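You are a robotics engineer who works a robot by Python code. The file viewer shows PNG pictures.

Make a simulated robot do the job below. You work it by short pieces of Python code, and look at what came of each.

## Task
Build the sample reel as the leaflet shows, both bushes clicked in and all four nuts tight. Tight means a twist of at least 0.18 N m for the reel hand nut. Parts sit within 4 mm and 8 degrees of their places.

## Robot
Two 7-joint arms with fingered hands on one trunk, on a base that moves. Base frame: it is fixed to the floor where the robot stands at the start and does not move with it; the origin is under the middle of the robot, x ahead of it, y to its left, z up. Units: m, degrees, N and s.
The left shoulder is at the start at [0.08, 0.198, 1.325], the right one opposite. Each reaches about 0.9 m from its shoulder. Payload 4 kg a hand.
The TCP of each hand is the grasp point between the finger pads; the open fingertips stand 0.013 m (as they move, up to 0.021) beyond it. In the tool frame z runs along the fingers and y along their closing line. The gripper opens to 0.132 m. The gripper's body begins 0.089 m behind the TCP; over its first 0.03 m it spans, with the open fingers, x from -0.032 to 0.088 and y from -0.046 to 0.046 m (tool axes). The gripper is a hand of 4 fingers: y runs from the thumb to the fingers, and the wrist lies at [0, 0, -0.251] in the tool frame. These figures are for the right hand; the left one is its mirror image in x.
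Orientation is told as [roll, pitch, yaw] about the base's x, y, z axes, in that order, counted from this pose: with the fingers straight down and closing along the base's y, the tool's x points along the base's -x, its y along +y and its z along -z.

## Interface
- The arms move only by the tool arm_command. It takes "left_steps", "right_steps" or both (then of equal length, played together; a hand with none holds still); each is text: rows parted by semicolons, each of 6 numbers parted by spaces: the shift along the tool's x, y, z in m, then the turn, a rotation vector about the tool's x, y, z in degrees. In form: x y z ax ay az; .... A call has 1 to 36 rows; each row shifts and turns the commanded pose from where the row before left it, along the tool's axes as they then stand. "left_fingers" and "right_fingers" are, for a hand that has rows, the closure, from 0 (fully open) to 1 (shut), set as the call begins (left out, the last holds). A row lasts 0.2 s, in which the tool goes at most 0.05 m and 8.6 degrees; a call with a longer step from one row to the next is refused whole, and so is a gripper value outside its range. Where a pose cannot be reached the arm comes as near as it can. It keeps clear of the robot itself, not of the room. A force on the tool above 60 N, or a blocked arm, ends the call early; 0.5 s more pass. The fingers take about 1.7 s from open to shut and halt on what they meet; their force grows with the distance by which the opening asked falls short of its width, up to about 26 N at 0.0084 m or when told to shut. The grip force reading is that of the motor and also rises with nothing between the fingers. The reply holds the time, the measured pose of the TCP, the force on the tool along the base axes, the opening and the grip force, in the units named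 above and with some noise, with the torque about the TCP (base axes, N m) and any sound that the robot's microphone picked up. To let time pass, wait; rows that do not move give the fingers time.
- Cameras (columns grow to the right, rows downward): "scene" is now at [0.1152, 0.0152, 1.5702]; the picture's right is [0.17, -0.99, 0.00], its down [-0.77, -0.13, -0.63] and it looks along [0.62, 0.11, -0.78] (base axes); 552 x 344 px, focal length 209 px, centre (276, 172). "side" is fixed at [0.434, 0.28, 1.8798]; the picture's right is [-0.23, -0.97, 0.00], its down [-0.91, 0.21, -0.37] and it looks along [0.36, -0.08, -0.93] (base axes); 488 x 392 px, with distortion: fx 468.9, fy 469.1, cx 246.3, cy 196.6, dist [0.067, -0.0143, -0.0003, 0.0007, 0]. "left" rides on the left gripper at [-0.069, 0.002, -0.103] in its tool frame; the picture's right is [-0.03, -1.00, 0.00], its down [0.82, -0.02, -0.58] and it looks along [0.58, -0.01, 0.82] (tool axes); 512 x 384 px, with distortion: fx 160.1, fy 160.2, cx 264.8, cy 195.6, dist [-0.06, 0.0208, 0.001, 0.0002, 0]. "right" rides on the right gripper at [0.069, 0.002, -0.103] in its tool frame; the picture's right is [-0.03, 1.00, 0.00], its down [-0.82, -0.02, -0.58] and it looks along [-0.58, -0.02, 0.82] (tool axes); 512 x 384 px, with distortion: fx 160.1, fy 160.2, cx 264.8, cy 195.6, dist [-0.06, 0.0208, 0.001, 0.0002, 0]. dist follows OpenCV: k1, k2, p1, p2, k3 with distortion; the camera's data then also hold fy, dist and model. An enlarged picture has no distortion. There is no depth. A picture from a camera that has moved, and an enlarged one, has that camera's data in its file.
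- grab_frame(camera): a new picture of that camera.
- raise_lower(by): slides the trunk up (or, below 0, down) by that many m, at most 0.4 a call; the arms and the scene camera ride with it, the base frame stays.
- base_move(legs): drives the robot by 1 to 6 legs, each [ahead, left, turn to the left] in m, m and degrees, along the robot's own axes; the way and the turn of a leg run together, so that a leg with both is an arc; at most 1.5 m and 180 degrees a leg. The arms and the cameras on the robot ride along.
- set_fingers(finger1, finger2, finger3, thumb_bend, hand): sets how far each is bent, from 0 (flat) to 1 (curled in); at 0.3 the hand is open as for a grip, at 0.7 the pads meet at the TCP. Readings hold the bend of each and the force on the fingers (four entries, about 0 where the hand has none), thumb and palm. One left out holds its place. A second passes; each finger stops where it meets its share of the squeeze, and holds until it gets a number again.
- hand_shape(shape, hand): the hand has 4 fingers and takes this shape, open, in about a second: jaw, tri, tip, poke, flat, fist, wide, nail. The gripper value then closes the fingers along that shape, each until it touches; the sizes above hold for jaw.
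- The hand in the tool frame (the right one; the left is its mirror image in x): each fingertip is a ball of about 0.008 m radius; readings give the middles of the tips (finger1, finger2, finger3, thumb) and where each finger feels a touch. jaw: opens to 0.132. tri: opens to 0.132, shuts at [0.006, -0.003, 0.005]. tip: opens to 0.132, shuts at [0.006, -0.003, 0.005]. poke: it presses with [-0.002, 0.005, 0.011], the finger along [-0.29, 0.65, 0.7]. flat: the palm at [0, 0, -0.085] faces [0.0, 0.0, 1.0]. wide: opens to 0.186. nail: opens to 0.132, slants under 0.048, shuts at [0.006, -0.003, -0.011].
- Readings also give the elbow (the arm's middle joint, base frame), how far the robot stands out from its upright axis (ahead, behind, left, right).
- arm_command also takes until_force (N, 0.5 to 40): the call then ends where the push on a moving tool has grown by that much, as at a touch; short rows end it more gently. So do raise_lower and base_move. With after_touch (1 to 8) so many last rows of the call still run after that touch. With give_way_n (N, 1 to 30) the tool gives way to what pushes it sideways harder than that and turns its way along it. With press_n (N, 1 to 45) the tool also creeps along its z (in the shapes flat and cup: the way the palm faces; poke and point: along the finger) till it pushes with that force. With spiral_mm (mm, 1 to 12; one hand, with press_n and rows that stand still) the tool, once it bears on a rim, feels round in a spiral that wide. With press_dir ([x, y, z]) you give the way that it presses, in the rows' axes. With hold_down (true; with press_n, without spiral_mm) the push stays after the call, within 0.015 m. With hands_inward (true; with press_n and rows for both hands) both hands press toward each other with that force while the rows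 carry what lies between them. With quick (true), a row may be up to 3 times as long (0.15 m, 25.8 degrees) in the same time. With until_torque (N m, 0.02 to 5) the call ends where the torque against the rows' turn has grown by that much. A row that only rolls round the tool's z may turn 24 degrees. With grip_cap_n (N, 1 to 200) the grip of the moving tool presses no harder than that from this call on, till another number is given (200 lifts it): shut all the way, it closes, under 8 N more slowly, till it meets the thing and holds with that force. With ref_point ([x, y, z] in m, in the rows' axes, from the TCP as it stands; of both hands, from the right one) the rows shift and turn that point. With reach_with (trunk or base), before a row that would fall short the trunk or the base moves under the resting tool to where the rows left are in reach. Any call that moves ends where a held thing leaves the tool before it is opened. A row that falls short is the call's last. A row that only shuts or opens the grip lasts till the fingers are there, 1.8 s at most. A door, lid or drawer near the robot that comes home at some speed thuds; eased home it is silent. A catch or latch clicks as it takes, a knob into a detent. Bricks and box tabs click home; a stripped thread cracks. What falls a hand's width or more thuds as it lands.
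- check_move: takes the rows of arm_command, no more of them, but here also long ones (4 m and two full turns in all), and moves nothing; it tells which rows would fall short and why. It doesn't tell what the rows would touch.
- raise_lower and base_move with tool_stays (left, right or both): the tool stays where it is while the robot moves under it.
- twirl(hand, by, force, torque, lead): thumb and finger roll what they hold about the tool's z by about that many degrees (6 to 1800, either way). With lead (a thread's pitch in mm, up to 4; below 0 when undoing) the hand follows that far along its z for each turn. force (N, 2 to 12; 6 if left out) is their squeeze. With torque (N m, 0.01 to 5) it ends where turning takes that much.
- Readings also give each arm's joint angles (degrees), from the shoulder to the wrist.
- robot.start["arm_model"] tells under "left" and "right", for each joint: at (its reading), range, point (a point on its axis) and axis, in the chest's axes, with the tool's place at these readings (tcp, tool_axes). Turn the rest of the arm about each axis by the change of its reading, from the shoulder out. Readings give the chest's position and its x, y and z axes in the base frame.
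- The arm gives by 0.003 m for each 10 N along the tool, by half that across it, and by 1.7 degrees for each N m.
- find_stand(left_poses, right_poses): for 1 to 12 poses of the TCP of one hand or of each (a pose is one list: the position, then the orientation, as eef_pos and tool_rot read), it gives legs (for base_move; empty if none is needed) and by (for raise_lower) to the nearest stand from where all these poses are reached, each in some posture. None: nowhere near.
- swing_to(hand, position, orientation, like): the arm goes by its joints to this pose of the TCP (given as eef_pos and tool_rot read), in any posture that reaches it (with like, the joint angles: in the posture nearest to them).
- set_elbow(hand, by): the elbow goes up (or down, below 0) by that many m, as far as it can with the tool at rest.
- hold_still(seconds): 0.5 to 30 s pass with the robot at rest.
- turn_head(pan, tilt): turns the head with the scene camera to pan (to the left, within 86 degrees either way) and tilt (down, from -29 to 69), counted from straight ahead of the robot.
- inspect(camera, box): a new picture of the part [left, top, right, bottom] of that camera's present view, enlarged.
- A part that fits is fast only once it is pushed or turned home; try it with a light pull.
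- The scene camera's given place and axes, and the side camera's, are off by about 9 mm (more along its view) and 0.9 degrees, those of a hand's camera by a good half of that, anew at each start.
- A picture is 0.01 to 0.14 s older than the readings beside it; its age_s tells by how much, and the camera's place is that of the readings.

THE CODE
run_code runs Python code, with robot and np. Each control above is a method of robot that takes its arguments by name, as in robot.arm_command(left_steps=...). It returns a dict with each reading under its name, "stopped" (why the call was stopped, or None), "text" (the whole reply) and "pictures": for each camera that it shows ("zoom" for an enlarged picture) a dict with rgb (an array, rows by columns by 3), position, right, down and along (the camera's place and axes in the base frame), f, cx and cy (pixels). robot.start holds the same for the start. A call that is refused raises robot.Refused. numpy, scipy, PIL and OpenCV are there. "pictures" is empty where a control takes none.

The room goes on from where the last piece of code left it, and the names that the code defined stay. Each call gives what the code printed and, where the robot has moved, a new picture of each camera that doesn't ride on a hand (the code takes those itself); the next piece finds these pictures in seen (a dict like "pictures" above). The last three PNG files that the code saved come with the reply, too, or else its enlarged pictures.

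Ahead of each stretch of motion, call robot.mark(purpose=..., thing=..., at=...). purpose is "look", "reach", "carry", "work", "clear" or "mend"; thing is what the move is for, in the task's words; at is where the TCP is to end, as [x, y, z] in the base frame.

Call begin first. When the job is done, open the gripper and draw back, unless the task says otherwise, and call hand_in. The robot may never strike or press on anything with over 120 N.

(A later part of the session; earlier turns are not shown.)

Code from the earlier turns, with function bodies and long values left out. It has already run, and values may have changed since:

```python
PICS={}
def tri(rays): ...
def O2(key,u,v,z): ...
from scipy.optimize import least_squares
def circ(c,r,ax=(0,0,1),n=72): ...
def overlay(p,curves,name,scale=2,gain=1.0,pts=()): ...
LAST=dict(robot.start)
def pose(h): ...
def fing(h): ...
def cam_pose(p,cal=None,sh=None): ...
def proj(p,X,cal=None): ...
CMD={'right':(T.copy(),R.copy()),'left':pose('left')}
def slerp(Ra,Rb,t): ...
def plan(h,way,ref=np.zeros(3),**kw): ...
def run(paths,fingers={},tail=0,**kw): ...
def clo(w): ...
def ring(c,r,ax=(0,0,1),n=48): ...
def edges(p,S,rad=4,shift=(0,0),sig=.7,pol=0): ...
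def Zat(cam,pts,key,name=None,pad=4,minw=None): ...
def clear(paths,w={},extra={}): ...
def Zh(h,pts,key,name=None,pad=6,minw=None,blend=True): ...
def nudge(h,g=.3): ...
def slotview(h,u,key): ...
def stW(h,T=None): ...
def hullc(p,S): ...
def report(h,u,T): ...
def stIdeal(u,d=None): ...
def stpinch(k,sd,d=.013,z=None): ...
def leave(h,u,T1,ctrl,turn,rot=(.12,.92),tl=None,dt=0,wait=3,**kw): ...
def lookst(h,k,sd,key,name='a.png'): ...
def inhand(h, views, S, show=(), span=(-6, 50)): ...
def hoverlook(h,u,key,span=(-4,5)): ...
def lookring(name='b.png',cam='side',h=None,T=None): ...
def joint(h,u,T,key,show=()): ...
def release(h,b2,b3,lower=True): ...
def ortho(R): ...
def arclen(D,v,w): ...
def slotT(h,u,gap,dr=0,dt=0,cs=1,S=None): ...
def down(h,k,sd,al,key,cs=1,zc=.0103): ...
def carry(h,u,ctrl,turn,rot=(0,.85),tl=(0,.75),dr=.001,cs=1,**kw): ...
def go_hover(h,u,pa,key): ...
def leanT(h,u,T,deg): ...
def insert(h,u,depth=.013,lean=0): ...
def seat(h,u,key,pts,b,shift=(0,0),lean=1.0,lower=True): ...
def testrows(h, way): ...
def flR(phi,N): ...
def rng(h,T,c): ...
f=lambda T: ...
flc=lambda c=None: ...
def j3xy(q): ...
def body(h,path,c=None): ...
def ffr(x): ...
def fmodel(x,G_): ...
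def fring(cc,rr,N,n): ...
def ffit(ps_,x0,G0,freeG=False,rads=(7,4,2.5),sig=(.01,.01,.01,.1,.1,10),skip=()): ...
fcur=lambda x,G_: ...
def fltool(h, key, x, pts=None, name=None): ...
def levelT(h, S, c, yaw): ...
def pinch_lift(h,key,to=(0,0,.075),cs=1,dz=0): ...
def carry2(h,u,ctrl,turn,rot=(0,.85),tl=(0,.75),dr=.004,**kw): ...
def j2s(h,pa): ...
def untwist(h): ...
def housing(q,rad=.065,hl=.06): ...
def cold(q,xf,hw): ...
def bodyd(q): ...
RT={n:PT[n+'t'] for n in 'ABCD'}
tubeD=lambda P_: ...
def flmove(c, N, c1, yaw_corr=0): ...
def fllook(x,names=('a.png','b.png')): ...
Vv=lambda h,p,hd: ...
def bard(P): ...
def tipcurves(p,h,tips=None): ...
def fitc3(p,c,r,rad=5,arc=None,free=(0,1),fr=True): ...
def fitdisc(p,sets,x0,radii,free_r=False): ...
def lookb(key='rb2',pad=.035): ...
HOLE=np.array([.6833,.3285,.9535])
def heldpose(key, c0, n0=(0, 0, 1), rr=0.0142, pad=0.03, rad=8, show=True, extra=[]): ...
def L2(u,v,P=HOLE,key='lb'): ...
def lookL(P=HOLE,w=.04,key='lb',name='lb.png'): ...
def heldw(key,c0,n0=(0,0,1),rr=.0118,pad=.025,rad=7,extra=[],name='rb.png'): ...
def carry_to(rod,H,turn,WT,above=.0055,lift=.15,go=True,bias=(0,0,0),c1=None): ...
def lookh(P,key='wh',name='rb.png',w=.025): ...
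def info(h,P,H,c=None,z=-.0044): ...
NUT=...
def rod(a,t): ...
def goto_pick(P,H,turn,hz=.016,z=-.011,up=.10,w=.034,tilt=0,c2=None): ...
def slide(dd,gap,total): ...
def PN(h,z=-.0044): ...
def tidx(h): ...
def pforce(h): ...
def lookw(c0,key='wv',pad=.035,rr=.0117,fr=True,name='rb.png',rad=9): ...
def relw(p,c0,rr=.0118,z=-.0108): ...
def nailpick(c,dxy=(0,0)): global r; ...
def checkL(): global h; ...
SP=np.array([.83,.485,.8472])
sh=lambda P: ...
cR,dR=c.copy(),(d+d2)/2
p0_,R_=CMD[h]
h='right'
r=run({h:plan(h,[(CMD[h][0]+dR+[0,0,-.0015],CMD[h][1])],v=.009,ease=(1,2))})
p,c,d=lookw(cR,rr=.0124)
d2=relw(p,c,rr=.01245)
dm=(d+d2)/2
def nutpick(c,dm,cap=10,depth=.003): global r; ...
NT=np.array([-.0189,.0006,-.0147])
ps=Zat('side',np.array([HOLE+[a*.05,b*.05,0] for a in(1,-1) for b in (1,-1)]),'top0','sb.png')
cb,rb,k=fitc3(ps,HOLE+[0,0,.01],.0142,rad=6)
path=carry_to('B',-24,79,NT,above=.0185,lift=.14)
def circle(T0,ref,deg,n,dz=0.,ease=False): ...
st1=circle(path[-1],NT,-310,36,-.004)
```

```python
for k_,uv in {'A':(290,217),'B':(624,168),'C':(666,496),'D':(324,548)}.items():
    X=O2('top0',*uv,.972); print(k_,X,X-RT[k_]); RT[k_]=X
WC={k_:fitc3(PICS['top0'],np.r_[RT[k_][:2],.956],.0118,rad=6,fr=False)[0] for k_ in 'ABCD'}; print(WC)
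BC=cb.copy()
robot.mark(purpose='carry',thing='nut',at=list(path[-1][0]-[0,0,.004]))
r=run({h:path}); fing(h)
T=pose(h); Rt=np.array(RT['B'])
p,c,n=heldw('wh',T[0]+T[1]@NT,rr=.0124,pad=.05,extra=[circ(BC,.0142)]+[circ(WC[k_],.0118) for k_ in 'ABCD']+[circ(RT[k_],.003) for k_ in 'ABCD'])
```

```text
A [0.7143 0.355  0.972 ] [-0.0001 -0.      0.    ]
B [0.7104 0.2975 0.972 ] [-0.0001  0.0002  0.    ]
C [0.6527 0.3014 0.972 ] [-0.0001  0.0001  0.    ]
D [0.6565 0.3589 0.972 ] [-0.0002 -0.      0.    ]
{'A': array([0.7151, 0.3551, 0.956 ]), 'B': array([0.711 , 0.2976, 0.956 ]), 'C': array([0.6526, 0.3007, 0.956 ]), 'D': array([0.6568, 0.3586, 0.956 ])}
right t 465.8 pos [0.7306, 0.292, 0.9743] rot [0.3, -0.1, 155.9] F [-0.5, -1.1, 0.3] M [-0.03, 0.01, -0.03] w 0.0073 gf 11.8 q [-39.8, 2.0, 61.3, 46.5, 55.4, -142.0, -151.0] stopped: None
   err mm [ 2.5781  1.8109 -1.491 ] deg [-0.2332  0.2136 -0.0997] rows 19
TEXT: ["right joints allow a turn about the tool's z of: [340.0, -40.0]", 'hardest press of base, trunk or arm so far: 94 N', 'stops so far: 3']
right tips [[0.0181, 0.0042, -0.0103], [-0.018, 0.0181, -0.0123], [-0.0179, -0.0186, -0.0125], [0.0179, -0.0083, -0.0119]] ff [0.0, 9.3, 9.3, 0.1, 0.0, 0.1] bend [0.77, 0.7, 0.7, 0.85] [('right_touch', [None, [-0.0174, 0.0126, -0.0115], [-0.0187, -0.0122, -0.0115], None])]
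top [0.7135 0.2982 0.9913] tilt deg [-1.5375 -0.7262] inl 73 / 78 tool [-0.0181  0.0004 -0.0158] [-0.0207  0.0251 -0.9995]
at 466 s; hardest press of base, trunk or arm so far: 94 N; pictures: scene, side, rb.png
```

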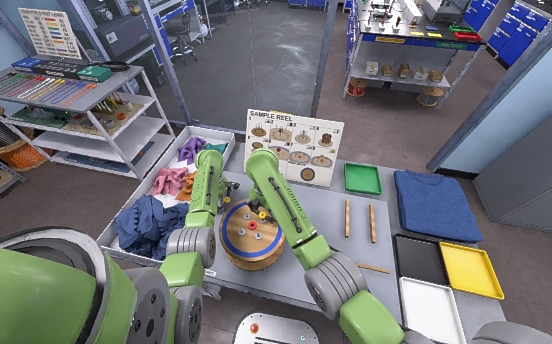

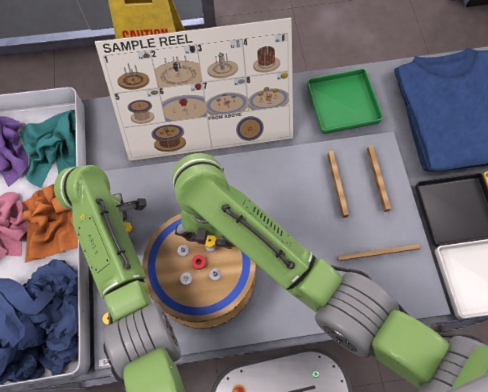

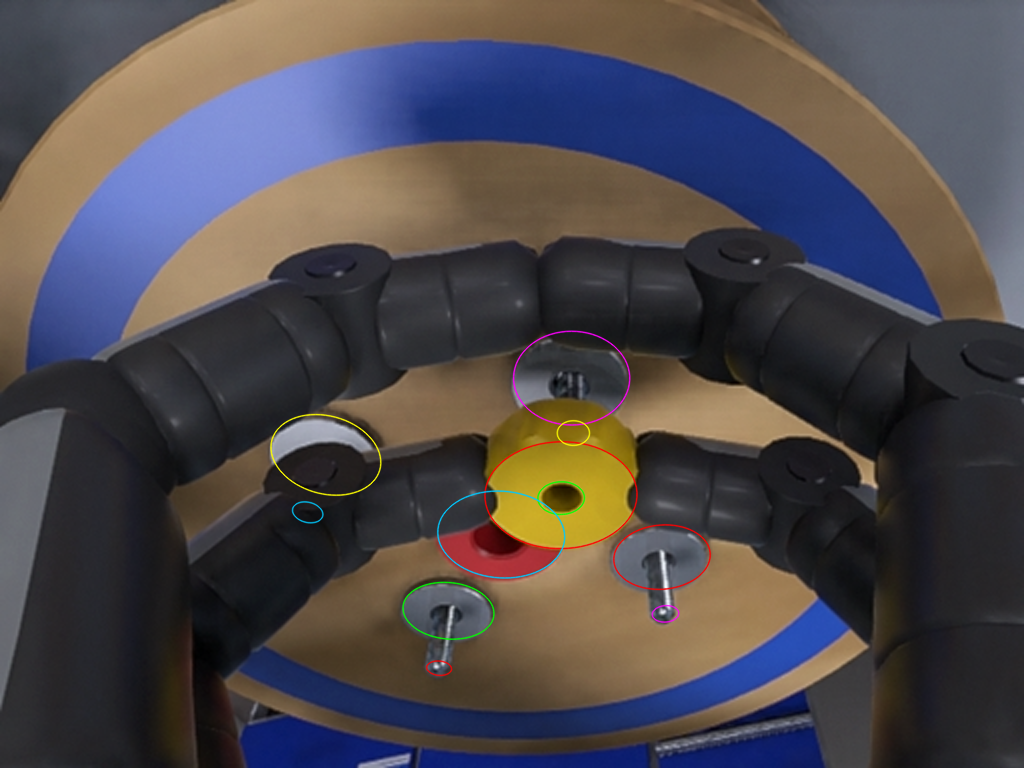

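```python
def locreel(p,keys='ABCD',bush=True,rad=5):
    # shift of the reel as seen in this picture, from washer rims and the bush
    x=np.zeros(3); items=[(WC[k_],.0118) for k_ in keys]+([(BC,.0143)] if bush else [])
    for it in range(5):
        E=[]
        for c0,r0 in items:
            S=ring(c0+x,r0,(0,0,1),72); e,nn,ok,gm=edges(p,S,rad if it==0 else 2.5); E.append((S[ok,0]-x,e[ok],nn[ok]))
        X,e,nn=[np.vstack(a) for a in zip(*E)]
        s=least_squares(lambda y:np.r_[((proj(p,X+y)-e)*nn).sum(1),y[2]*300],x,loss='cauchy',f_scale=.4,x_scale=1e-3); x=s.x
    return x,int((np.abs(s.fun)<.6).sum())
x,k=locreel(p); print('reel shift in hand cam',x,k,'nut-rod',c-(Rt+x))
ps=Zat('side',np.array([Rt+[a*.03,b*.03,.01] for a in(1,-1) for b in (1,-1)]),'ns','sb.png')
pc=Zat('scene',np.array([Rt+[a*.03,b*.03,.01] for a in(1,-1) for b in (1,-1)]),'nc','cb.png')
for zz in(.9895,.991):
    cs,rs,k=fitc3(ps,np.r_[(c-x)[:2],zz],.01245,rad=6,fr=False); print('side',cs-Rt,k)
overlay(ps,[circ(cs,.01245),circ(cs,.0033),circ(WC['B'],.0118),circ(BC,.0143)],'sb.png')
```

```text
reel shift in hand cam [-0.0009  0.001  -0.0002] 214 nut-rod [ 0.004  -0.0003  0.0195]
side [0.0028 0.0004 0.0175] 32
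side [0.0024 0.0004 0.019 ] 32
at 469 s; hardest press of base, trunk or arm so far: 94 N; pictures: cb.png, sb.png
```

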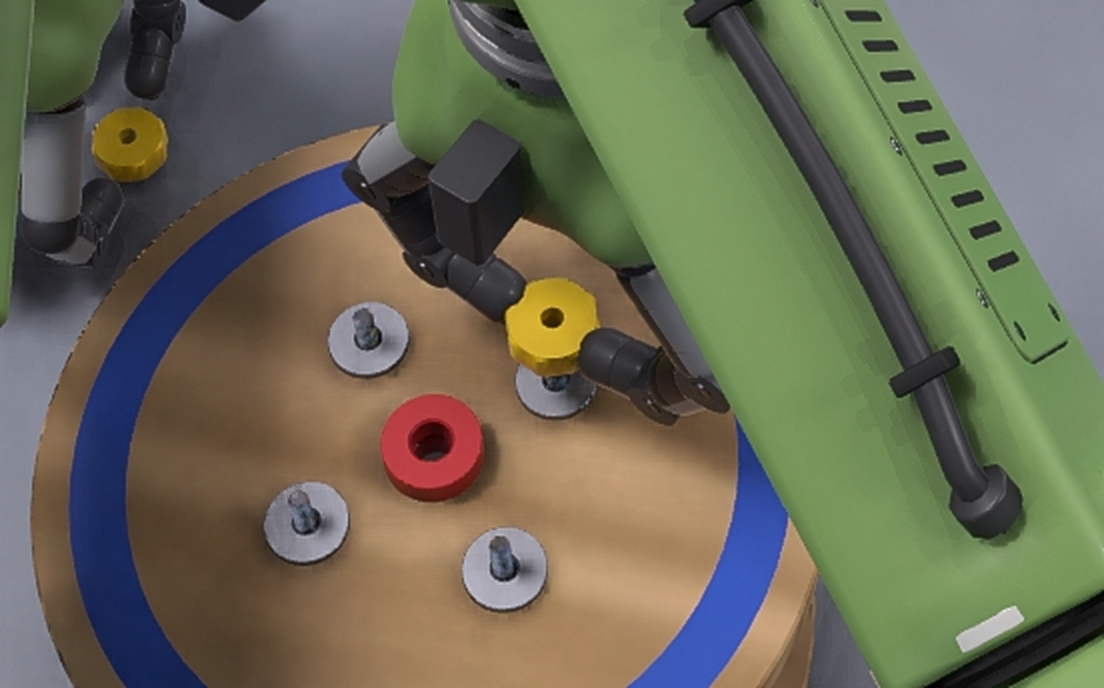

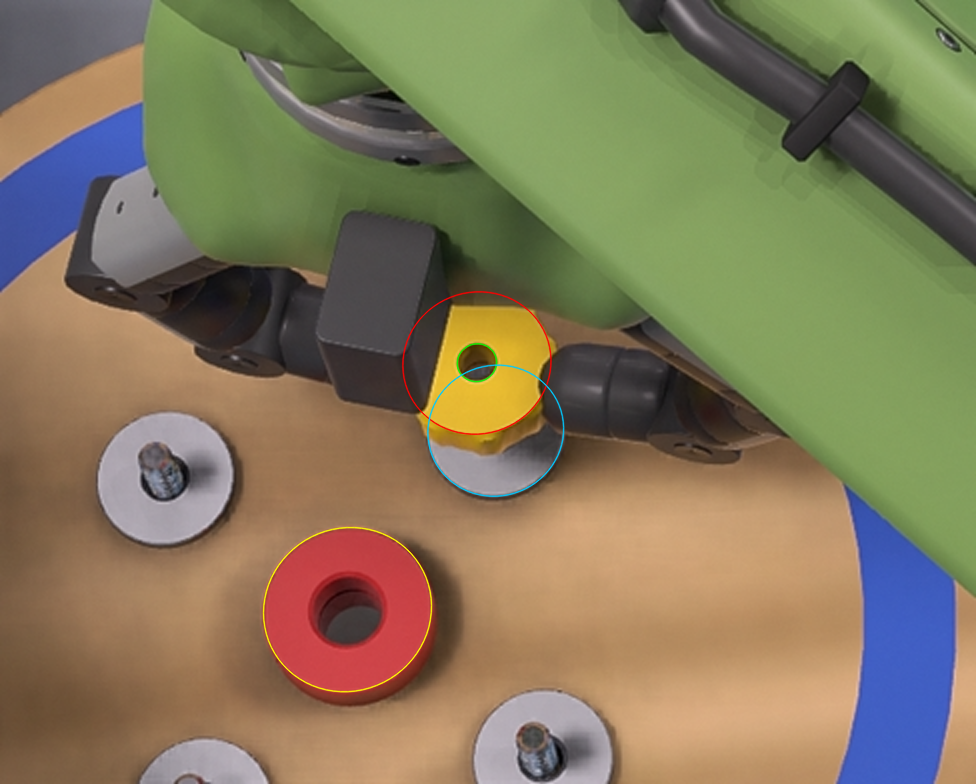

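```python
p0_,R_=CMD[h]; dd=np.array([-.00265,-.00035,0])
r=run({h:[CMD[h],(p0_+dd*.7+[0,0,-.0007],R_),(p0_+dd+[0,0,-.0015],R_)]})
def nutpos(key_rod,c0,show=True):
    Rt=np.array(RT[key_rod])
    ps=Zat('side',np.array([Rt+[a*.03,b*.03,.01] for a in(1,-1) for b in (1,-1)]),'ns')
    cs,rs,k=fitc3(ps,c0,.01245,rad=6,fr=False); cs2,_,k2=fitc3(ps,cs,.0033,rad=2.5,fr=False)
    ph=Zh(h,np.array([c0+[a*.05,b*.05,dz] for a in(1,-1) for b in (1,-1) for dz in (0,-.025)]),'nh')
    x,kk=locreel(ph); ch,_,k3=fitc3(ph,c0+x,.01245,rad=6,fr=False)
    o1=cam_pose(ps)[0]; o2=cam_pose(ph)[0]-x; u1=cs-o1; u2=ch-x-o2
    X,e=tri([(o1,u1/np.linalg.norm(u1)),(o2,u2/np.linalg.norm(u2))])
    print('side',cs-Rt,k,'bore',cs2-Rt,k2,'| hand',ch-x-Rt,k3,'shift',x,kk,'| tri',np.round((X-Rt)*1e3,2),round(e[0]*1e3,2))
    if show:
        overlay(ps,[circ(cs,.01245),circ(cs,.0033),circ(BC,.0143)],'sb.png'); overlay(ph,[circ(ch,.01245),circ(BC+x,.0143)]+[circ(WC[k_]+x,.0118) for k_ in 'ABCD'],'rb.png')
    return X
X=nutpos('B',Rt+[0,0,.0165])
```

```text
right t 471.2 pos [0.7272, 0.2907, 0.9739] rot [0.3, -0.1, 155.9] F [0.0, 0.7, 0.6] M [0.03, 0.03, 0.06] w 0.0073 gf 11.6 q [-40.1, 1.3, 61.6, 46.9, 55.4, -142.0, -150.8] stopped: None
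   err mm [ 1.8281  0.8609 -0.391 ] deg [-0.2332  0.2136 -0.0997] rows 2
TEXT: ["right joints allow a turn about the tool's z of: [340.0, -40.0]", 'hardest press of base, trunk or arm so far: 94 N', 'stops so far: 3']
side [-0.0007  0.0004  0.0165] 33 bore [-0.0006  0.0004  0.0165] 72 | hand [-0.0008  0.0007  0.0165] 44 shift [-0.0006 -0.0002  0.0001] 188 | tri [-0.67  0.52 16.68] 0.09
at 472 s; hardest press of base, trunk or arm so far: 94 N; pictures: scene, side, sb.png, rb.png
```

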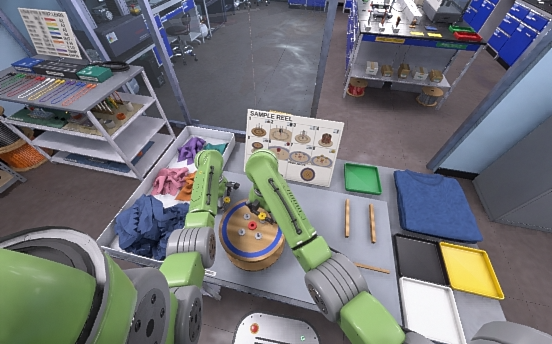

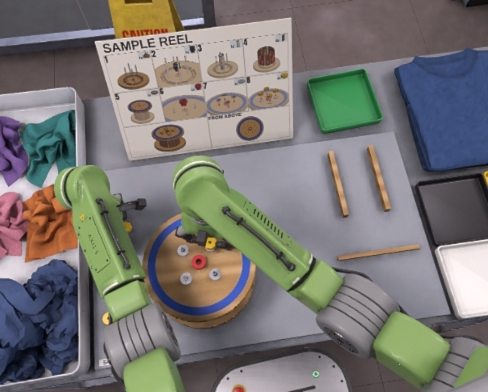

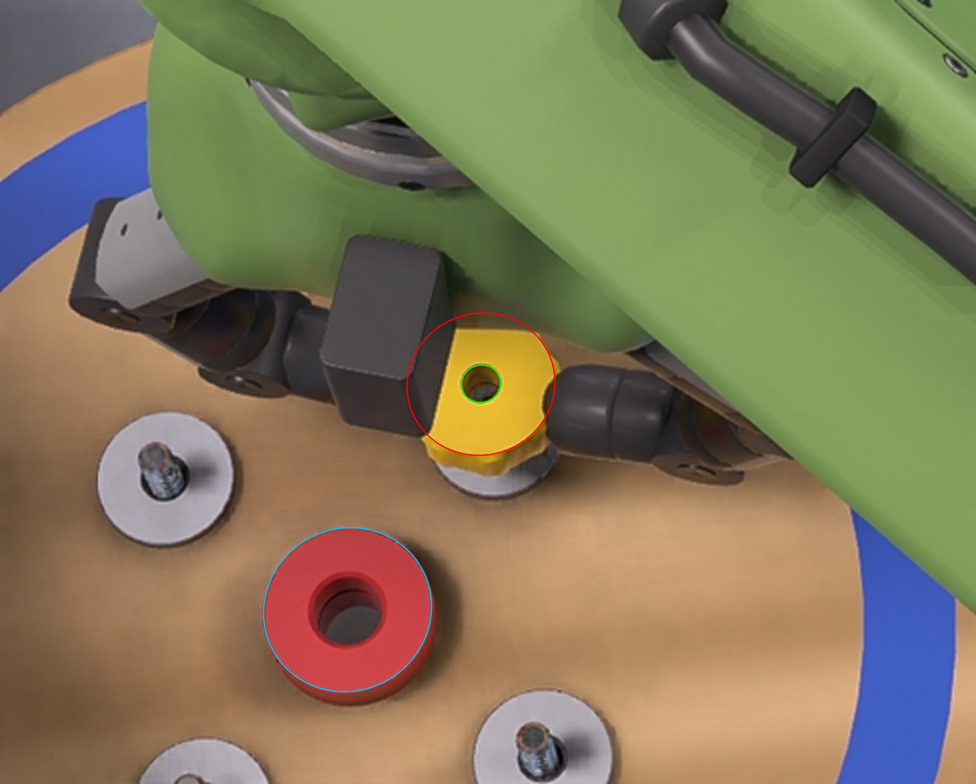

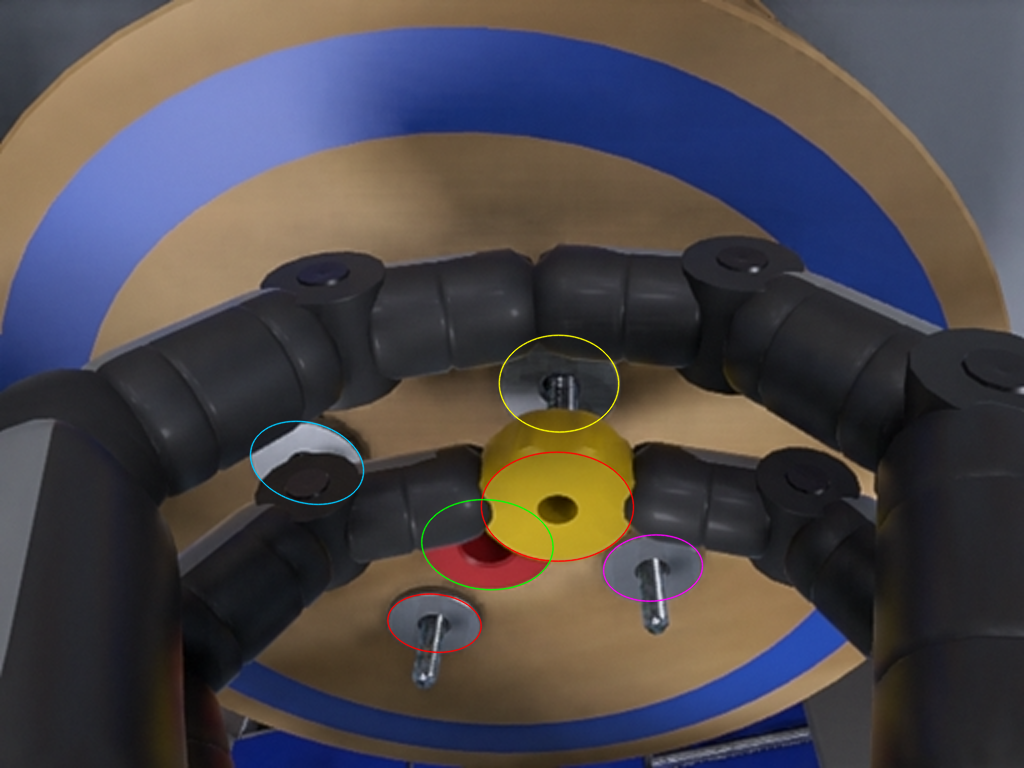

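```python
p0_,R_=CMD[h]; dd=np.array([.00055,-.00045,0])
r=run({h:[CMD[h]]+[(p0_+dd+[0,0,-z*1e-3],R_) for z in (.3,1.2,2.1,3,4,5,6,7,8,9.5,11,12.5)]},until_force=3); fing(h)
dz=r[h+'_eef_pos'][2]-.9739
X=nutpos('B',Rt+[0,0,.0167+dz])
```

```text
right t 476.5 pos [0.7273, 0.2894, 0.9606] rot [0.3, -0.1, 155.9] F [-0.6, -0.2, -0.1] M [-0.05, 0.02, 0.01] w 0.0073 gf 12.2 q [-40.0, 1.3, 59.3, 48.0, 53.6, -139.6, -152.5] stopped: None
   err mm [ 1.3781  0.0109 -1.191 ] deg [-0.2332  0.2136 -0.0997] rows 12
TEXT: ["right joints allow a turn about the tool's z of: [340.0, -40.0]", 'hardest press of base, trunk or arm so far: 94 N', 'stops so far: 3']
right tips [[0.0181, 0.0042, -0.0103], [-0.018, 0.0181, -0.0123], [-0.0179, -0.0186, -0.0125], [0.0179, -0.0083, -0.0119]] ff [0.0, 9.5, 10.4, 0.1, 0.0, 0.0] bend [0.77, 0.7, 0.7, 0.85] [('right_touch', [None, [-0.0184, 0.0118, -0.011], [-0.0195, -0.0131, -0.0107], None])]
side [-0.0006 -0.0001  0.0034] 31 bore [-0.0005 -0.      0.0034] 72 | hand [-0.0017  0.0004  0.0034] 46 shift [-0.0007  0.0004 -0.0004] 199 | tri [-0.88 -0.04  4.28] 0.05
at 477 s; hardest press of base, trunk or arm so far: 94 N; pictures: scene, side, sb.png, rb.png
```

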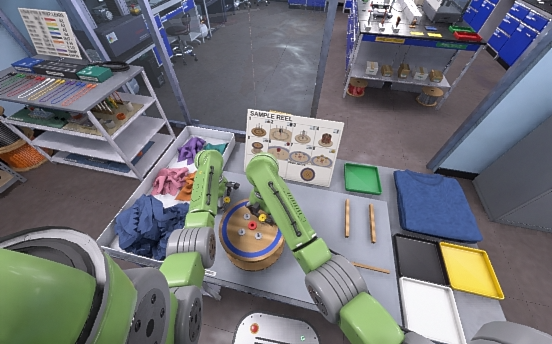

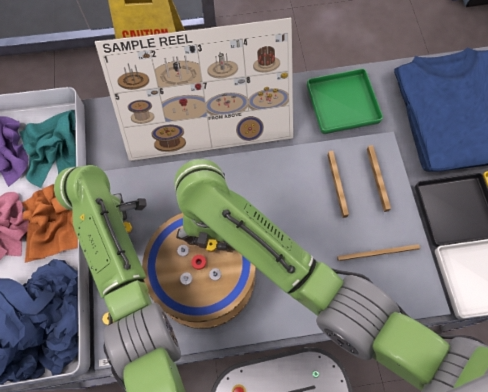

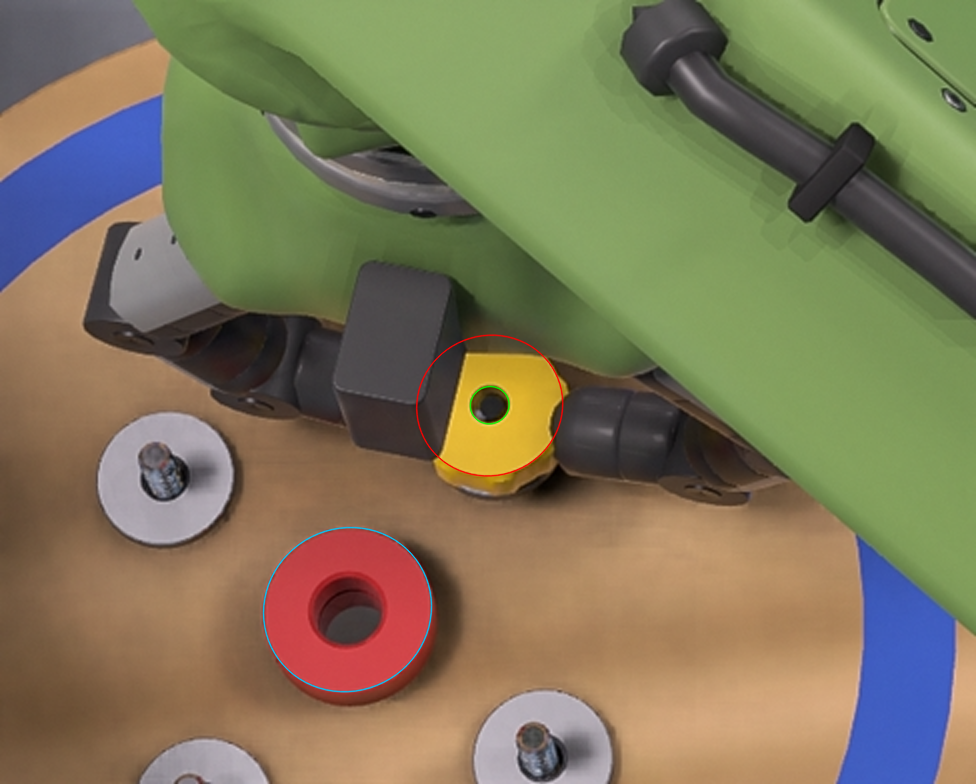

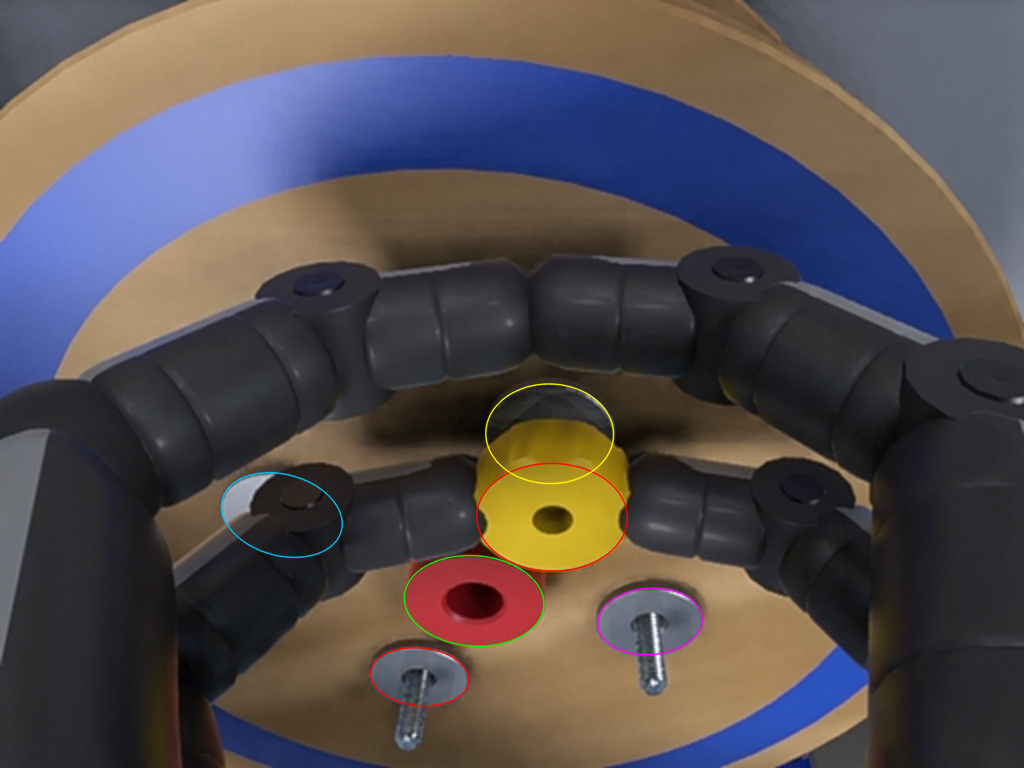

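```python
p0_,R_=CMD[h]; dd=np.array([.0004,0,0]); z0=pose(h)[0][2]
r=run({h:[CMD[h]]+[(p0_+dd+[0,0,-z*1e-3],R_) for z in (1,2,3,4,5,6,7,8)]},until_force=3); fing(h)
dz=r[h+'_eef_pos'][2]-z0
X=nutpos('B',Rt+[0,0,.0043+dz])
```

```text
right t 480.6 pos [0.7272, 0.2903, 0.9591] rot [0.3, -0.1, 156.0] F [-0.4, 0.0, 1.7] M [-0.03, -0.01, 0.01] w 0.0073 gf 11.8 q [-39.9, 1.6, 58.7, 48.1, 53.3, -139.1, -153.1] stopped: stopped in row 6 (right hand): the force on the tool changed by as much as was asked; the commanded pose now lies on the row's line, as far along as the tool got
   err mm [0.8781 0.9109 5.309 ] deg [-0.2334  0.2134  0.0003] rows 8
TEXT: ["right joints allow a turn about the tool's z of: [340.0, -40.0]", 'hardest press of base, trunk or arm so far: 94 N', 'stops so far: 3', "stopped in row 6 (right hand): the force on the tool changed by as much as was asked; the commanded pose now lies on the row's line, as far along as the tool got"]
right tips [[0.0181, 0.0042, -0.0103], [-0.018, 0.0181, -0.0123], [-0.0179, -0.0186, -0.0125], [0.0179, -0.0083, -0.0119]] ff [0.0, 10.8, 9.9, 0.0, 0.0, 0.0] bend [0.77, 0.7, 0.7, 0.85] [('right_touch', [None, [-0.0185, 0.0128, -0.0115], [-0.0196, -0.0122, -0.0119], None])]
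side [-0.0004 -0.0002  0.0028] 33 bore [-0.0003 -0.0001  0.0028] 72 | hand [ 0.0002 -0.0004  0.0028] 53 shift [-0.0006  0.0006  0.0004] 200 | tri [-0.21 -0.17  2.31] 0.01
at 481 s; hardest press of base, trunk or arm so far: 94 N; pictures: scene, side, sb.png, rb.png
```

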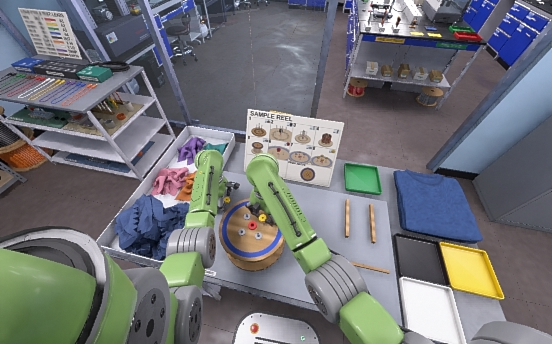

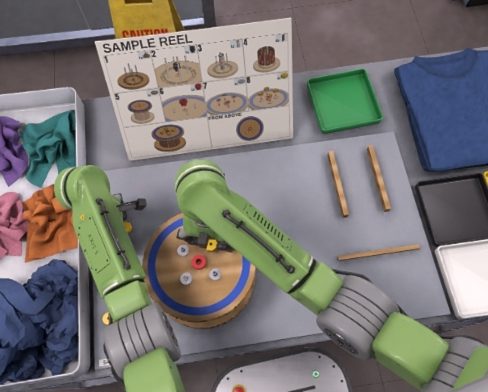

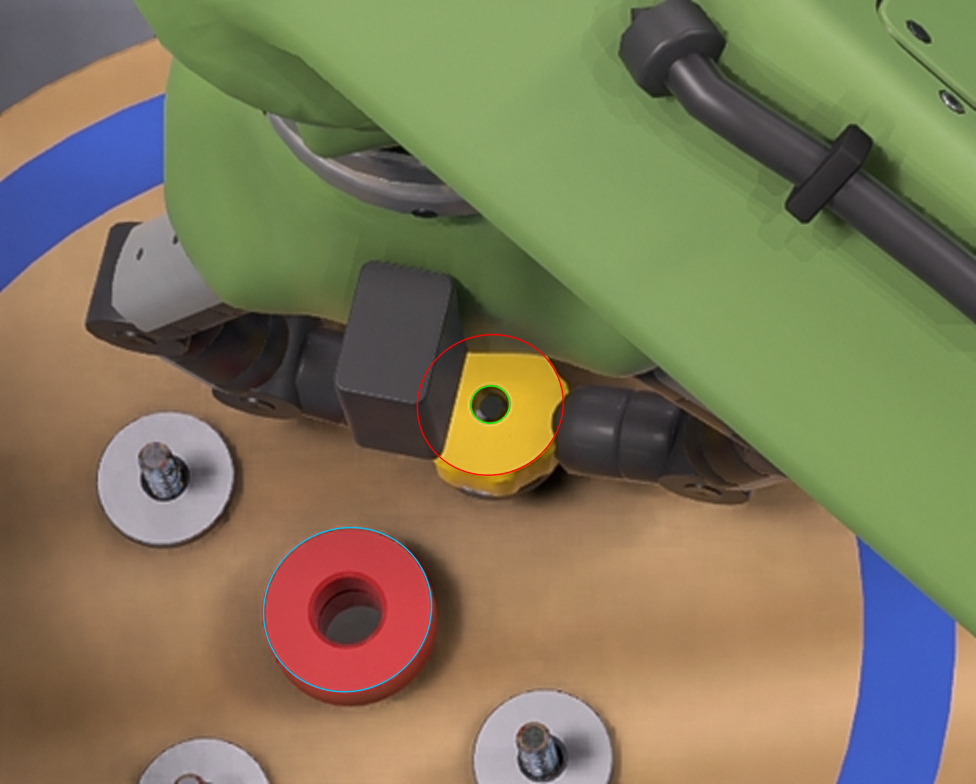

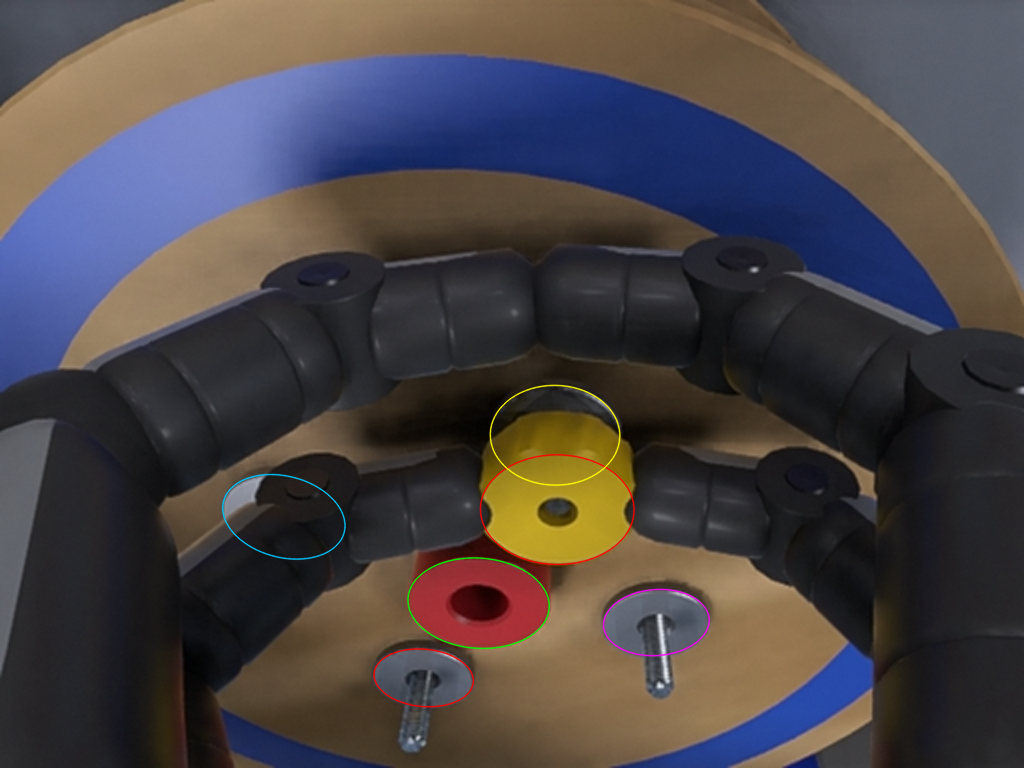

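```python
robot.mark(purpose='work',thing='nut',at=list(CMD[h][0]+[0,0,.003]))
r=run({h:[CMD[h]]*2},{h:clo(.034)}); fing(h)
X=nutpos('B',Rt+[0,0,.0025])
def nutrel(rodk,ztop,key='nh',pad=.03,name='rb.png'):
    # nut's top in the tool frame; its axis is known to be the rod's
    c0=np.r_[np.array(RT[rodk])[:2],ztop]
    p=Zh(h,np.array([c0+[a*pad,b*pad,dz] for a in(1,-1) for b in (1,-1) for dz in (0,-.01)]),key); T=p['T']
    c,r_,k=fitc3(p,c0,.01245,rad=9,fr=False); c3,r_,k3=fitc3(p,c,.01245,rad=4,free=(0,1,2),fr=False)
    a=T[1].T@(c-T[0]); b=T[1].T@(c3-T[0]); print('nut in tool',a,k,'by size',b,k3,'world',c)
    overlay(p,[circ(c,.01245),circ(c,.0033)],name); return a,b
a,b=nutrel('B',X[2],name='rb0.png')
```

```text
right t 482.1 pos [0.7273, 0.2902, 0.9588] rot [0.3, -0.1, 155.9] F [0.5, -0.8, 0.8] M [0.02, -0.04, 0.01] w 0.0338 gf 0.0 q [-39.9, 1.6, 58.7, 48.1, 53.2, -139.0, -153.1] stopped: None
   err mm [ 0.1 -0.1 -0.3] deg [-0.  -0.  -0.1] rows 1
TEXT: ["right joints allow a turn about the tool's z of: [340.0, -40.0]", 'hardest press of base, trunk or arm so far: 94 N', 'stops so far: 3']
right tips [[0.0192, 0.0247, -0.0111], [-0.0181, 0.0253, -0.0101], [-0.0177, -0.0249, -0.0112], [0.0192, -0.0248, -0.0097]] ff [0.1, 0.1, 0.1, 0.0, 0.0, 0.0] bend [0.64, 0.64, 0.64, 0.49] [('right_touch', [None, [-0.0185, 0.0128, -0.0115], [-0.0196, -0.0122, -0.0119], None])]
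side [-0.0003 -0.0002  0.0025] 38 bore [-0.0002 -0.0001  0.0025] 72 | hand [-0.0001 -0.0002  0.0025] 64 shift [-0.0007  0.0006  0.0005] 202 | tri [-0.22 -0.16  2.34] 0.02
nut in tool [-0.0202  0.0004 -0.0149] 62 by size [-0.0197  0.0005 -0.0155] 64 world [0.709  0.2982 0.9743]
at 482 s; hardest press of base, trunk or arm so far: 94 N; pictures: scene, side, sb.png, rb.png, rb0.png
```

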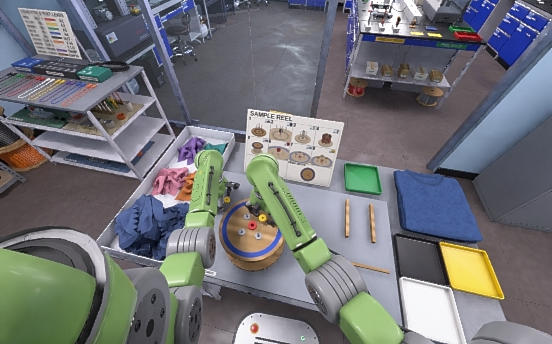

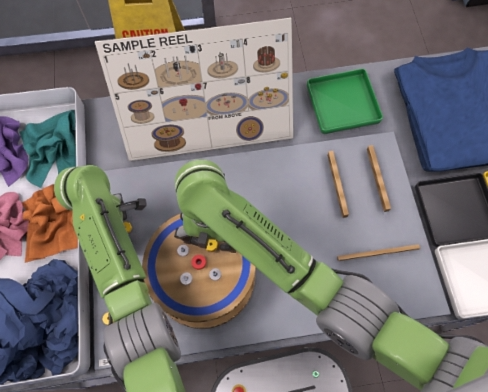

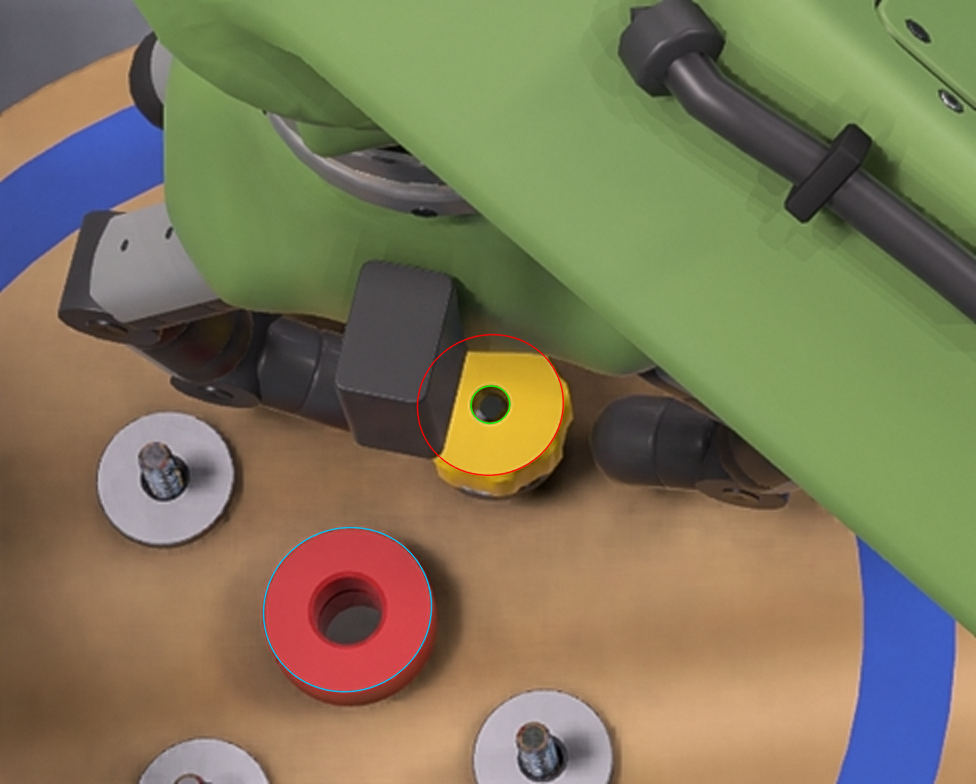

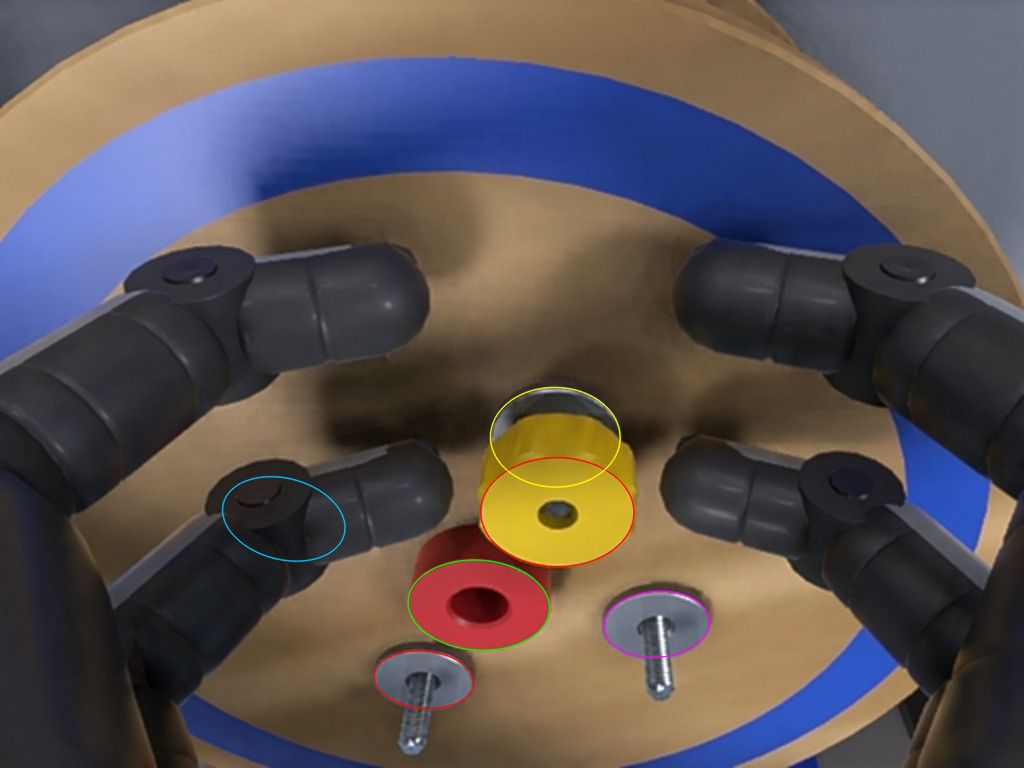

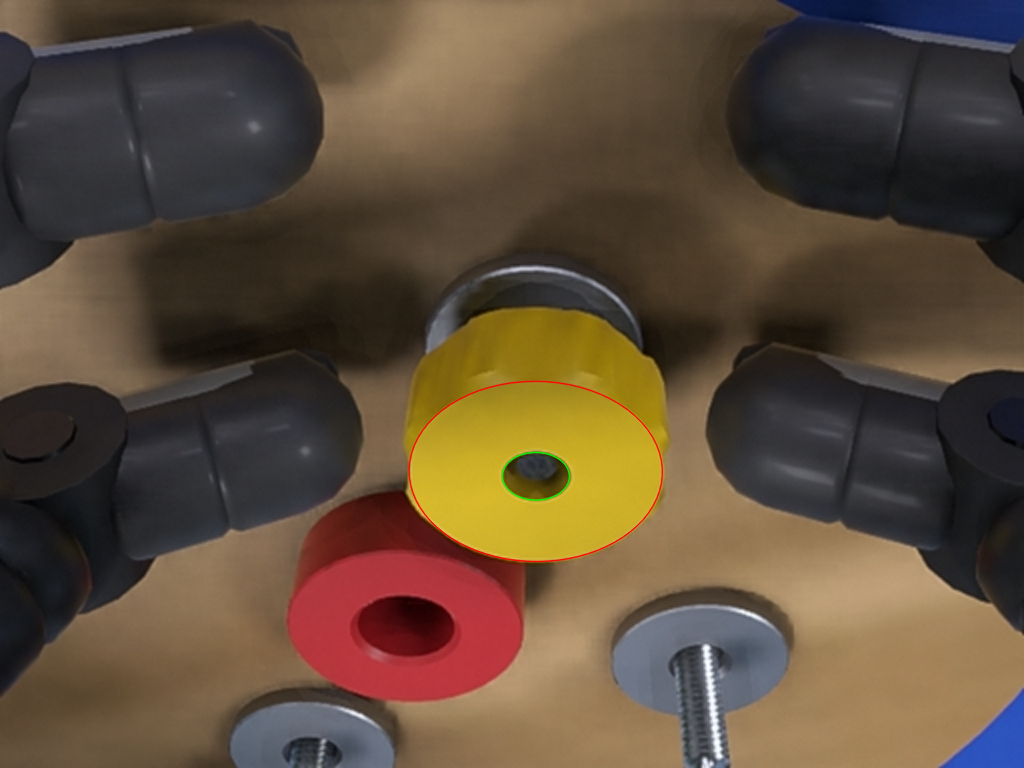

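```python
def regrip_pose(rel,ztool,dturn=0.):
    # pose that puts the nut's top (seen at rel) at the pinch axis, ztool along the fingers
    T0=CMD[h]; P=T0[0]+T0[1]@rel; R_=rod([0,0,1],np.radians(dturn))@T0[1]; return (P-R_@PN(h,ztool),R_)
T1=regrip_pose((a+b)/2,-.0108,8)
r=run({h:[CMD[h],((CMD[h][0]+T1[0])/2,slerp(CMD[h][1],T1[1],.5)),T1]})
a,b=nutrel('B',X[2],name='rb0.png')
T1=regrip_pose((a+b)/2,-.0108); print((T1[0]-CMD[h][0])*1e3)
r=run({h:[CMD[h],T1]},{h:1.0},tail=9,grip_cap_n=12); fing(h); print(LAST[h+'_mean force'])
a,b=nutrel('B',X[2])
```

```text
right t 482.8 pos [0.7268, 0.2936, 0.9644] rot [0.4, -0.2, 163.8] F [0.5, -1.0, -0.3] M [0.04, 0.0, -0.03] w 0.0339 gf 0.0 q [-40.3, 2.3, 58.3, 48.5, 54.4, -140.8, -159.2] stopped: None
   err mm [0.6686 0.5322 0.8905] deg [-0.0683  0.1238 -0.1997] rows 2
TEXT: ["right joints allow a turn about the tool's z of: [350.0, -30.0]", 'hardest press of base, trunk or arm so far: 94 N', 'stops so far: 3']
nut in tool [-0.0189  0.0003 -0.0103] 50 by size [-0.0183  0.0003 -0.011 ] 59 world [0.7086 0.2983 0.9743]
[-0.6419 -0.1293 -0.1133]
right t 489.8 pos [0.7253, 0.2919, 0.9634] rot [0.5, -0.1, 163.6] F [-0.6, -0.5, -2.0] M [-0.04, -0.04, -0.06] w 0.0071 gf 12.0 q [-40.4, 2.1, 58.4, 48.6, 54.3, -140.8, -159.0] stopped: None
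   err mm [-0.1895 -1.0386  0.0038] deg [-0.1921  0.0558 -0.3997] rows 10
TEXT: ["right joints allow a turn about the tool's z of: [350.0, -30.0]", 'hardest press of base, trunk or arm so far: 94 N', 'stops so far: 3']
right tips [[0.0182, 0.0032, -0.0116], [-0.0178, 0.0191, -0.0113], [-0.0179, -0.0189, -0.011], [0.0187, -0.0085, -0.0107]] ff [0.0, 9.3, 8.9, 0.1, 0.1, 0.0] bend [0.76, 0.7, 0.7, 0.61] [('right_touch', [None, [-0.0161, 0.0124, -0.0093], [-0.0183, -0.0136, -0.0101], None])]
[0.0, -0.61, -1.59]
nut in tool [-0.0171  0.0001 -0.011 ] 55 by size [-0.0174  0.0001 -0.0105] 59 world [0.7094 0.2976 0.9743]
at 490 s; hardest press of base, trunk or arm so far: 94 N; pictures: scene, side, rb0.png, rb.png
```

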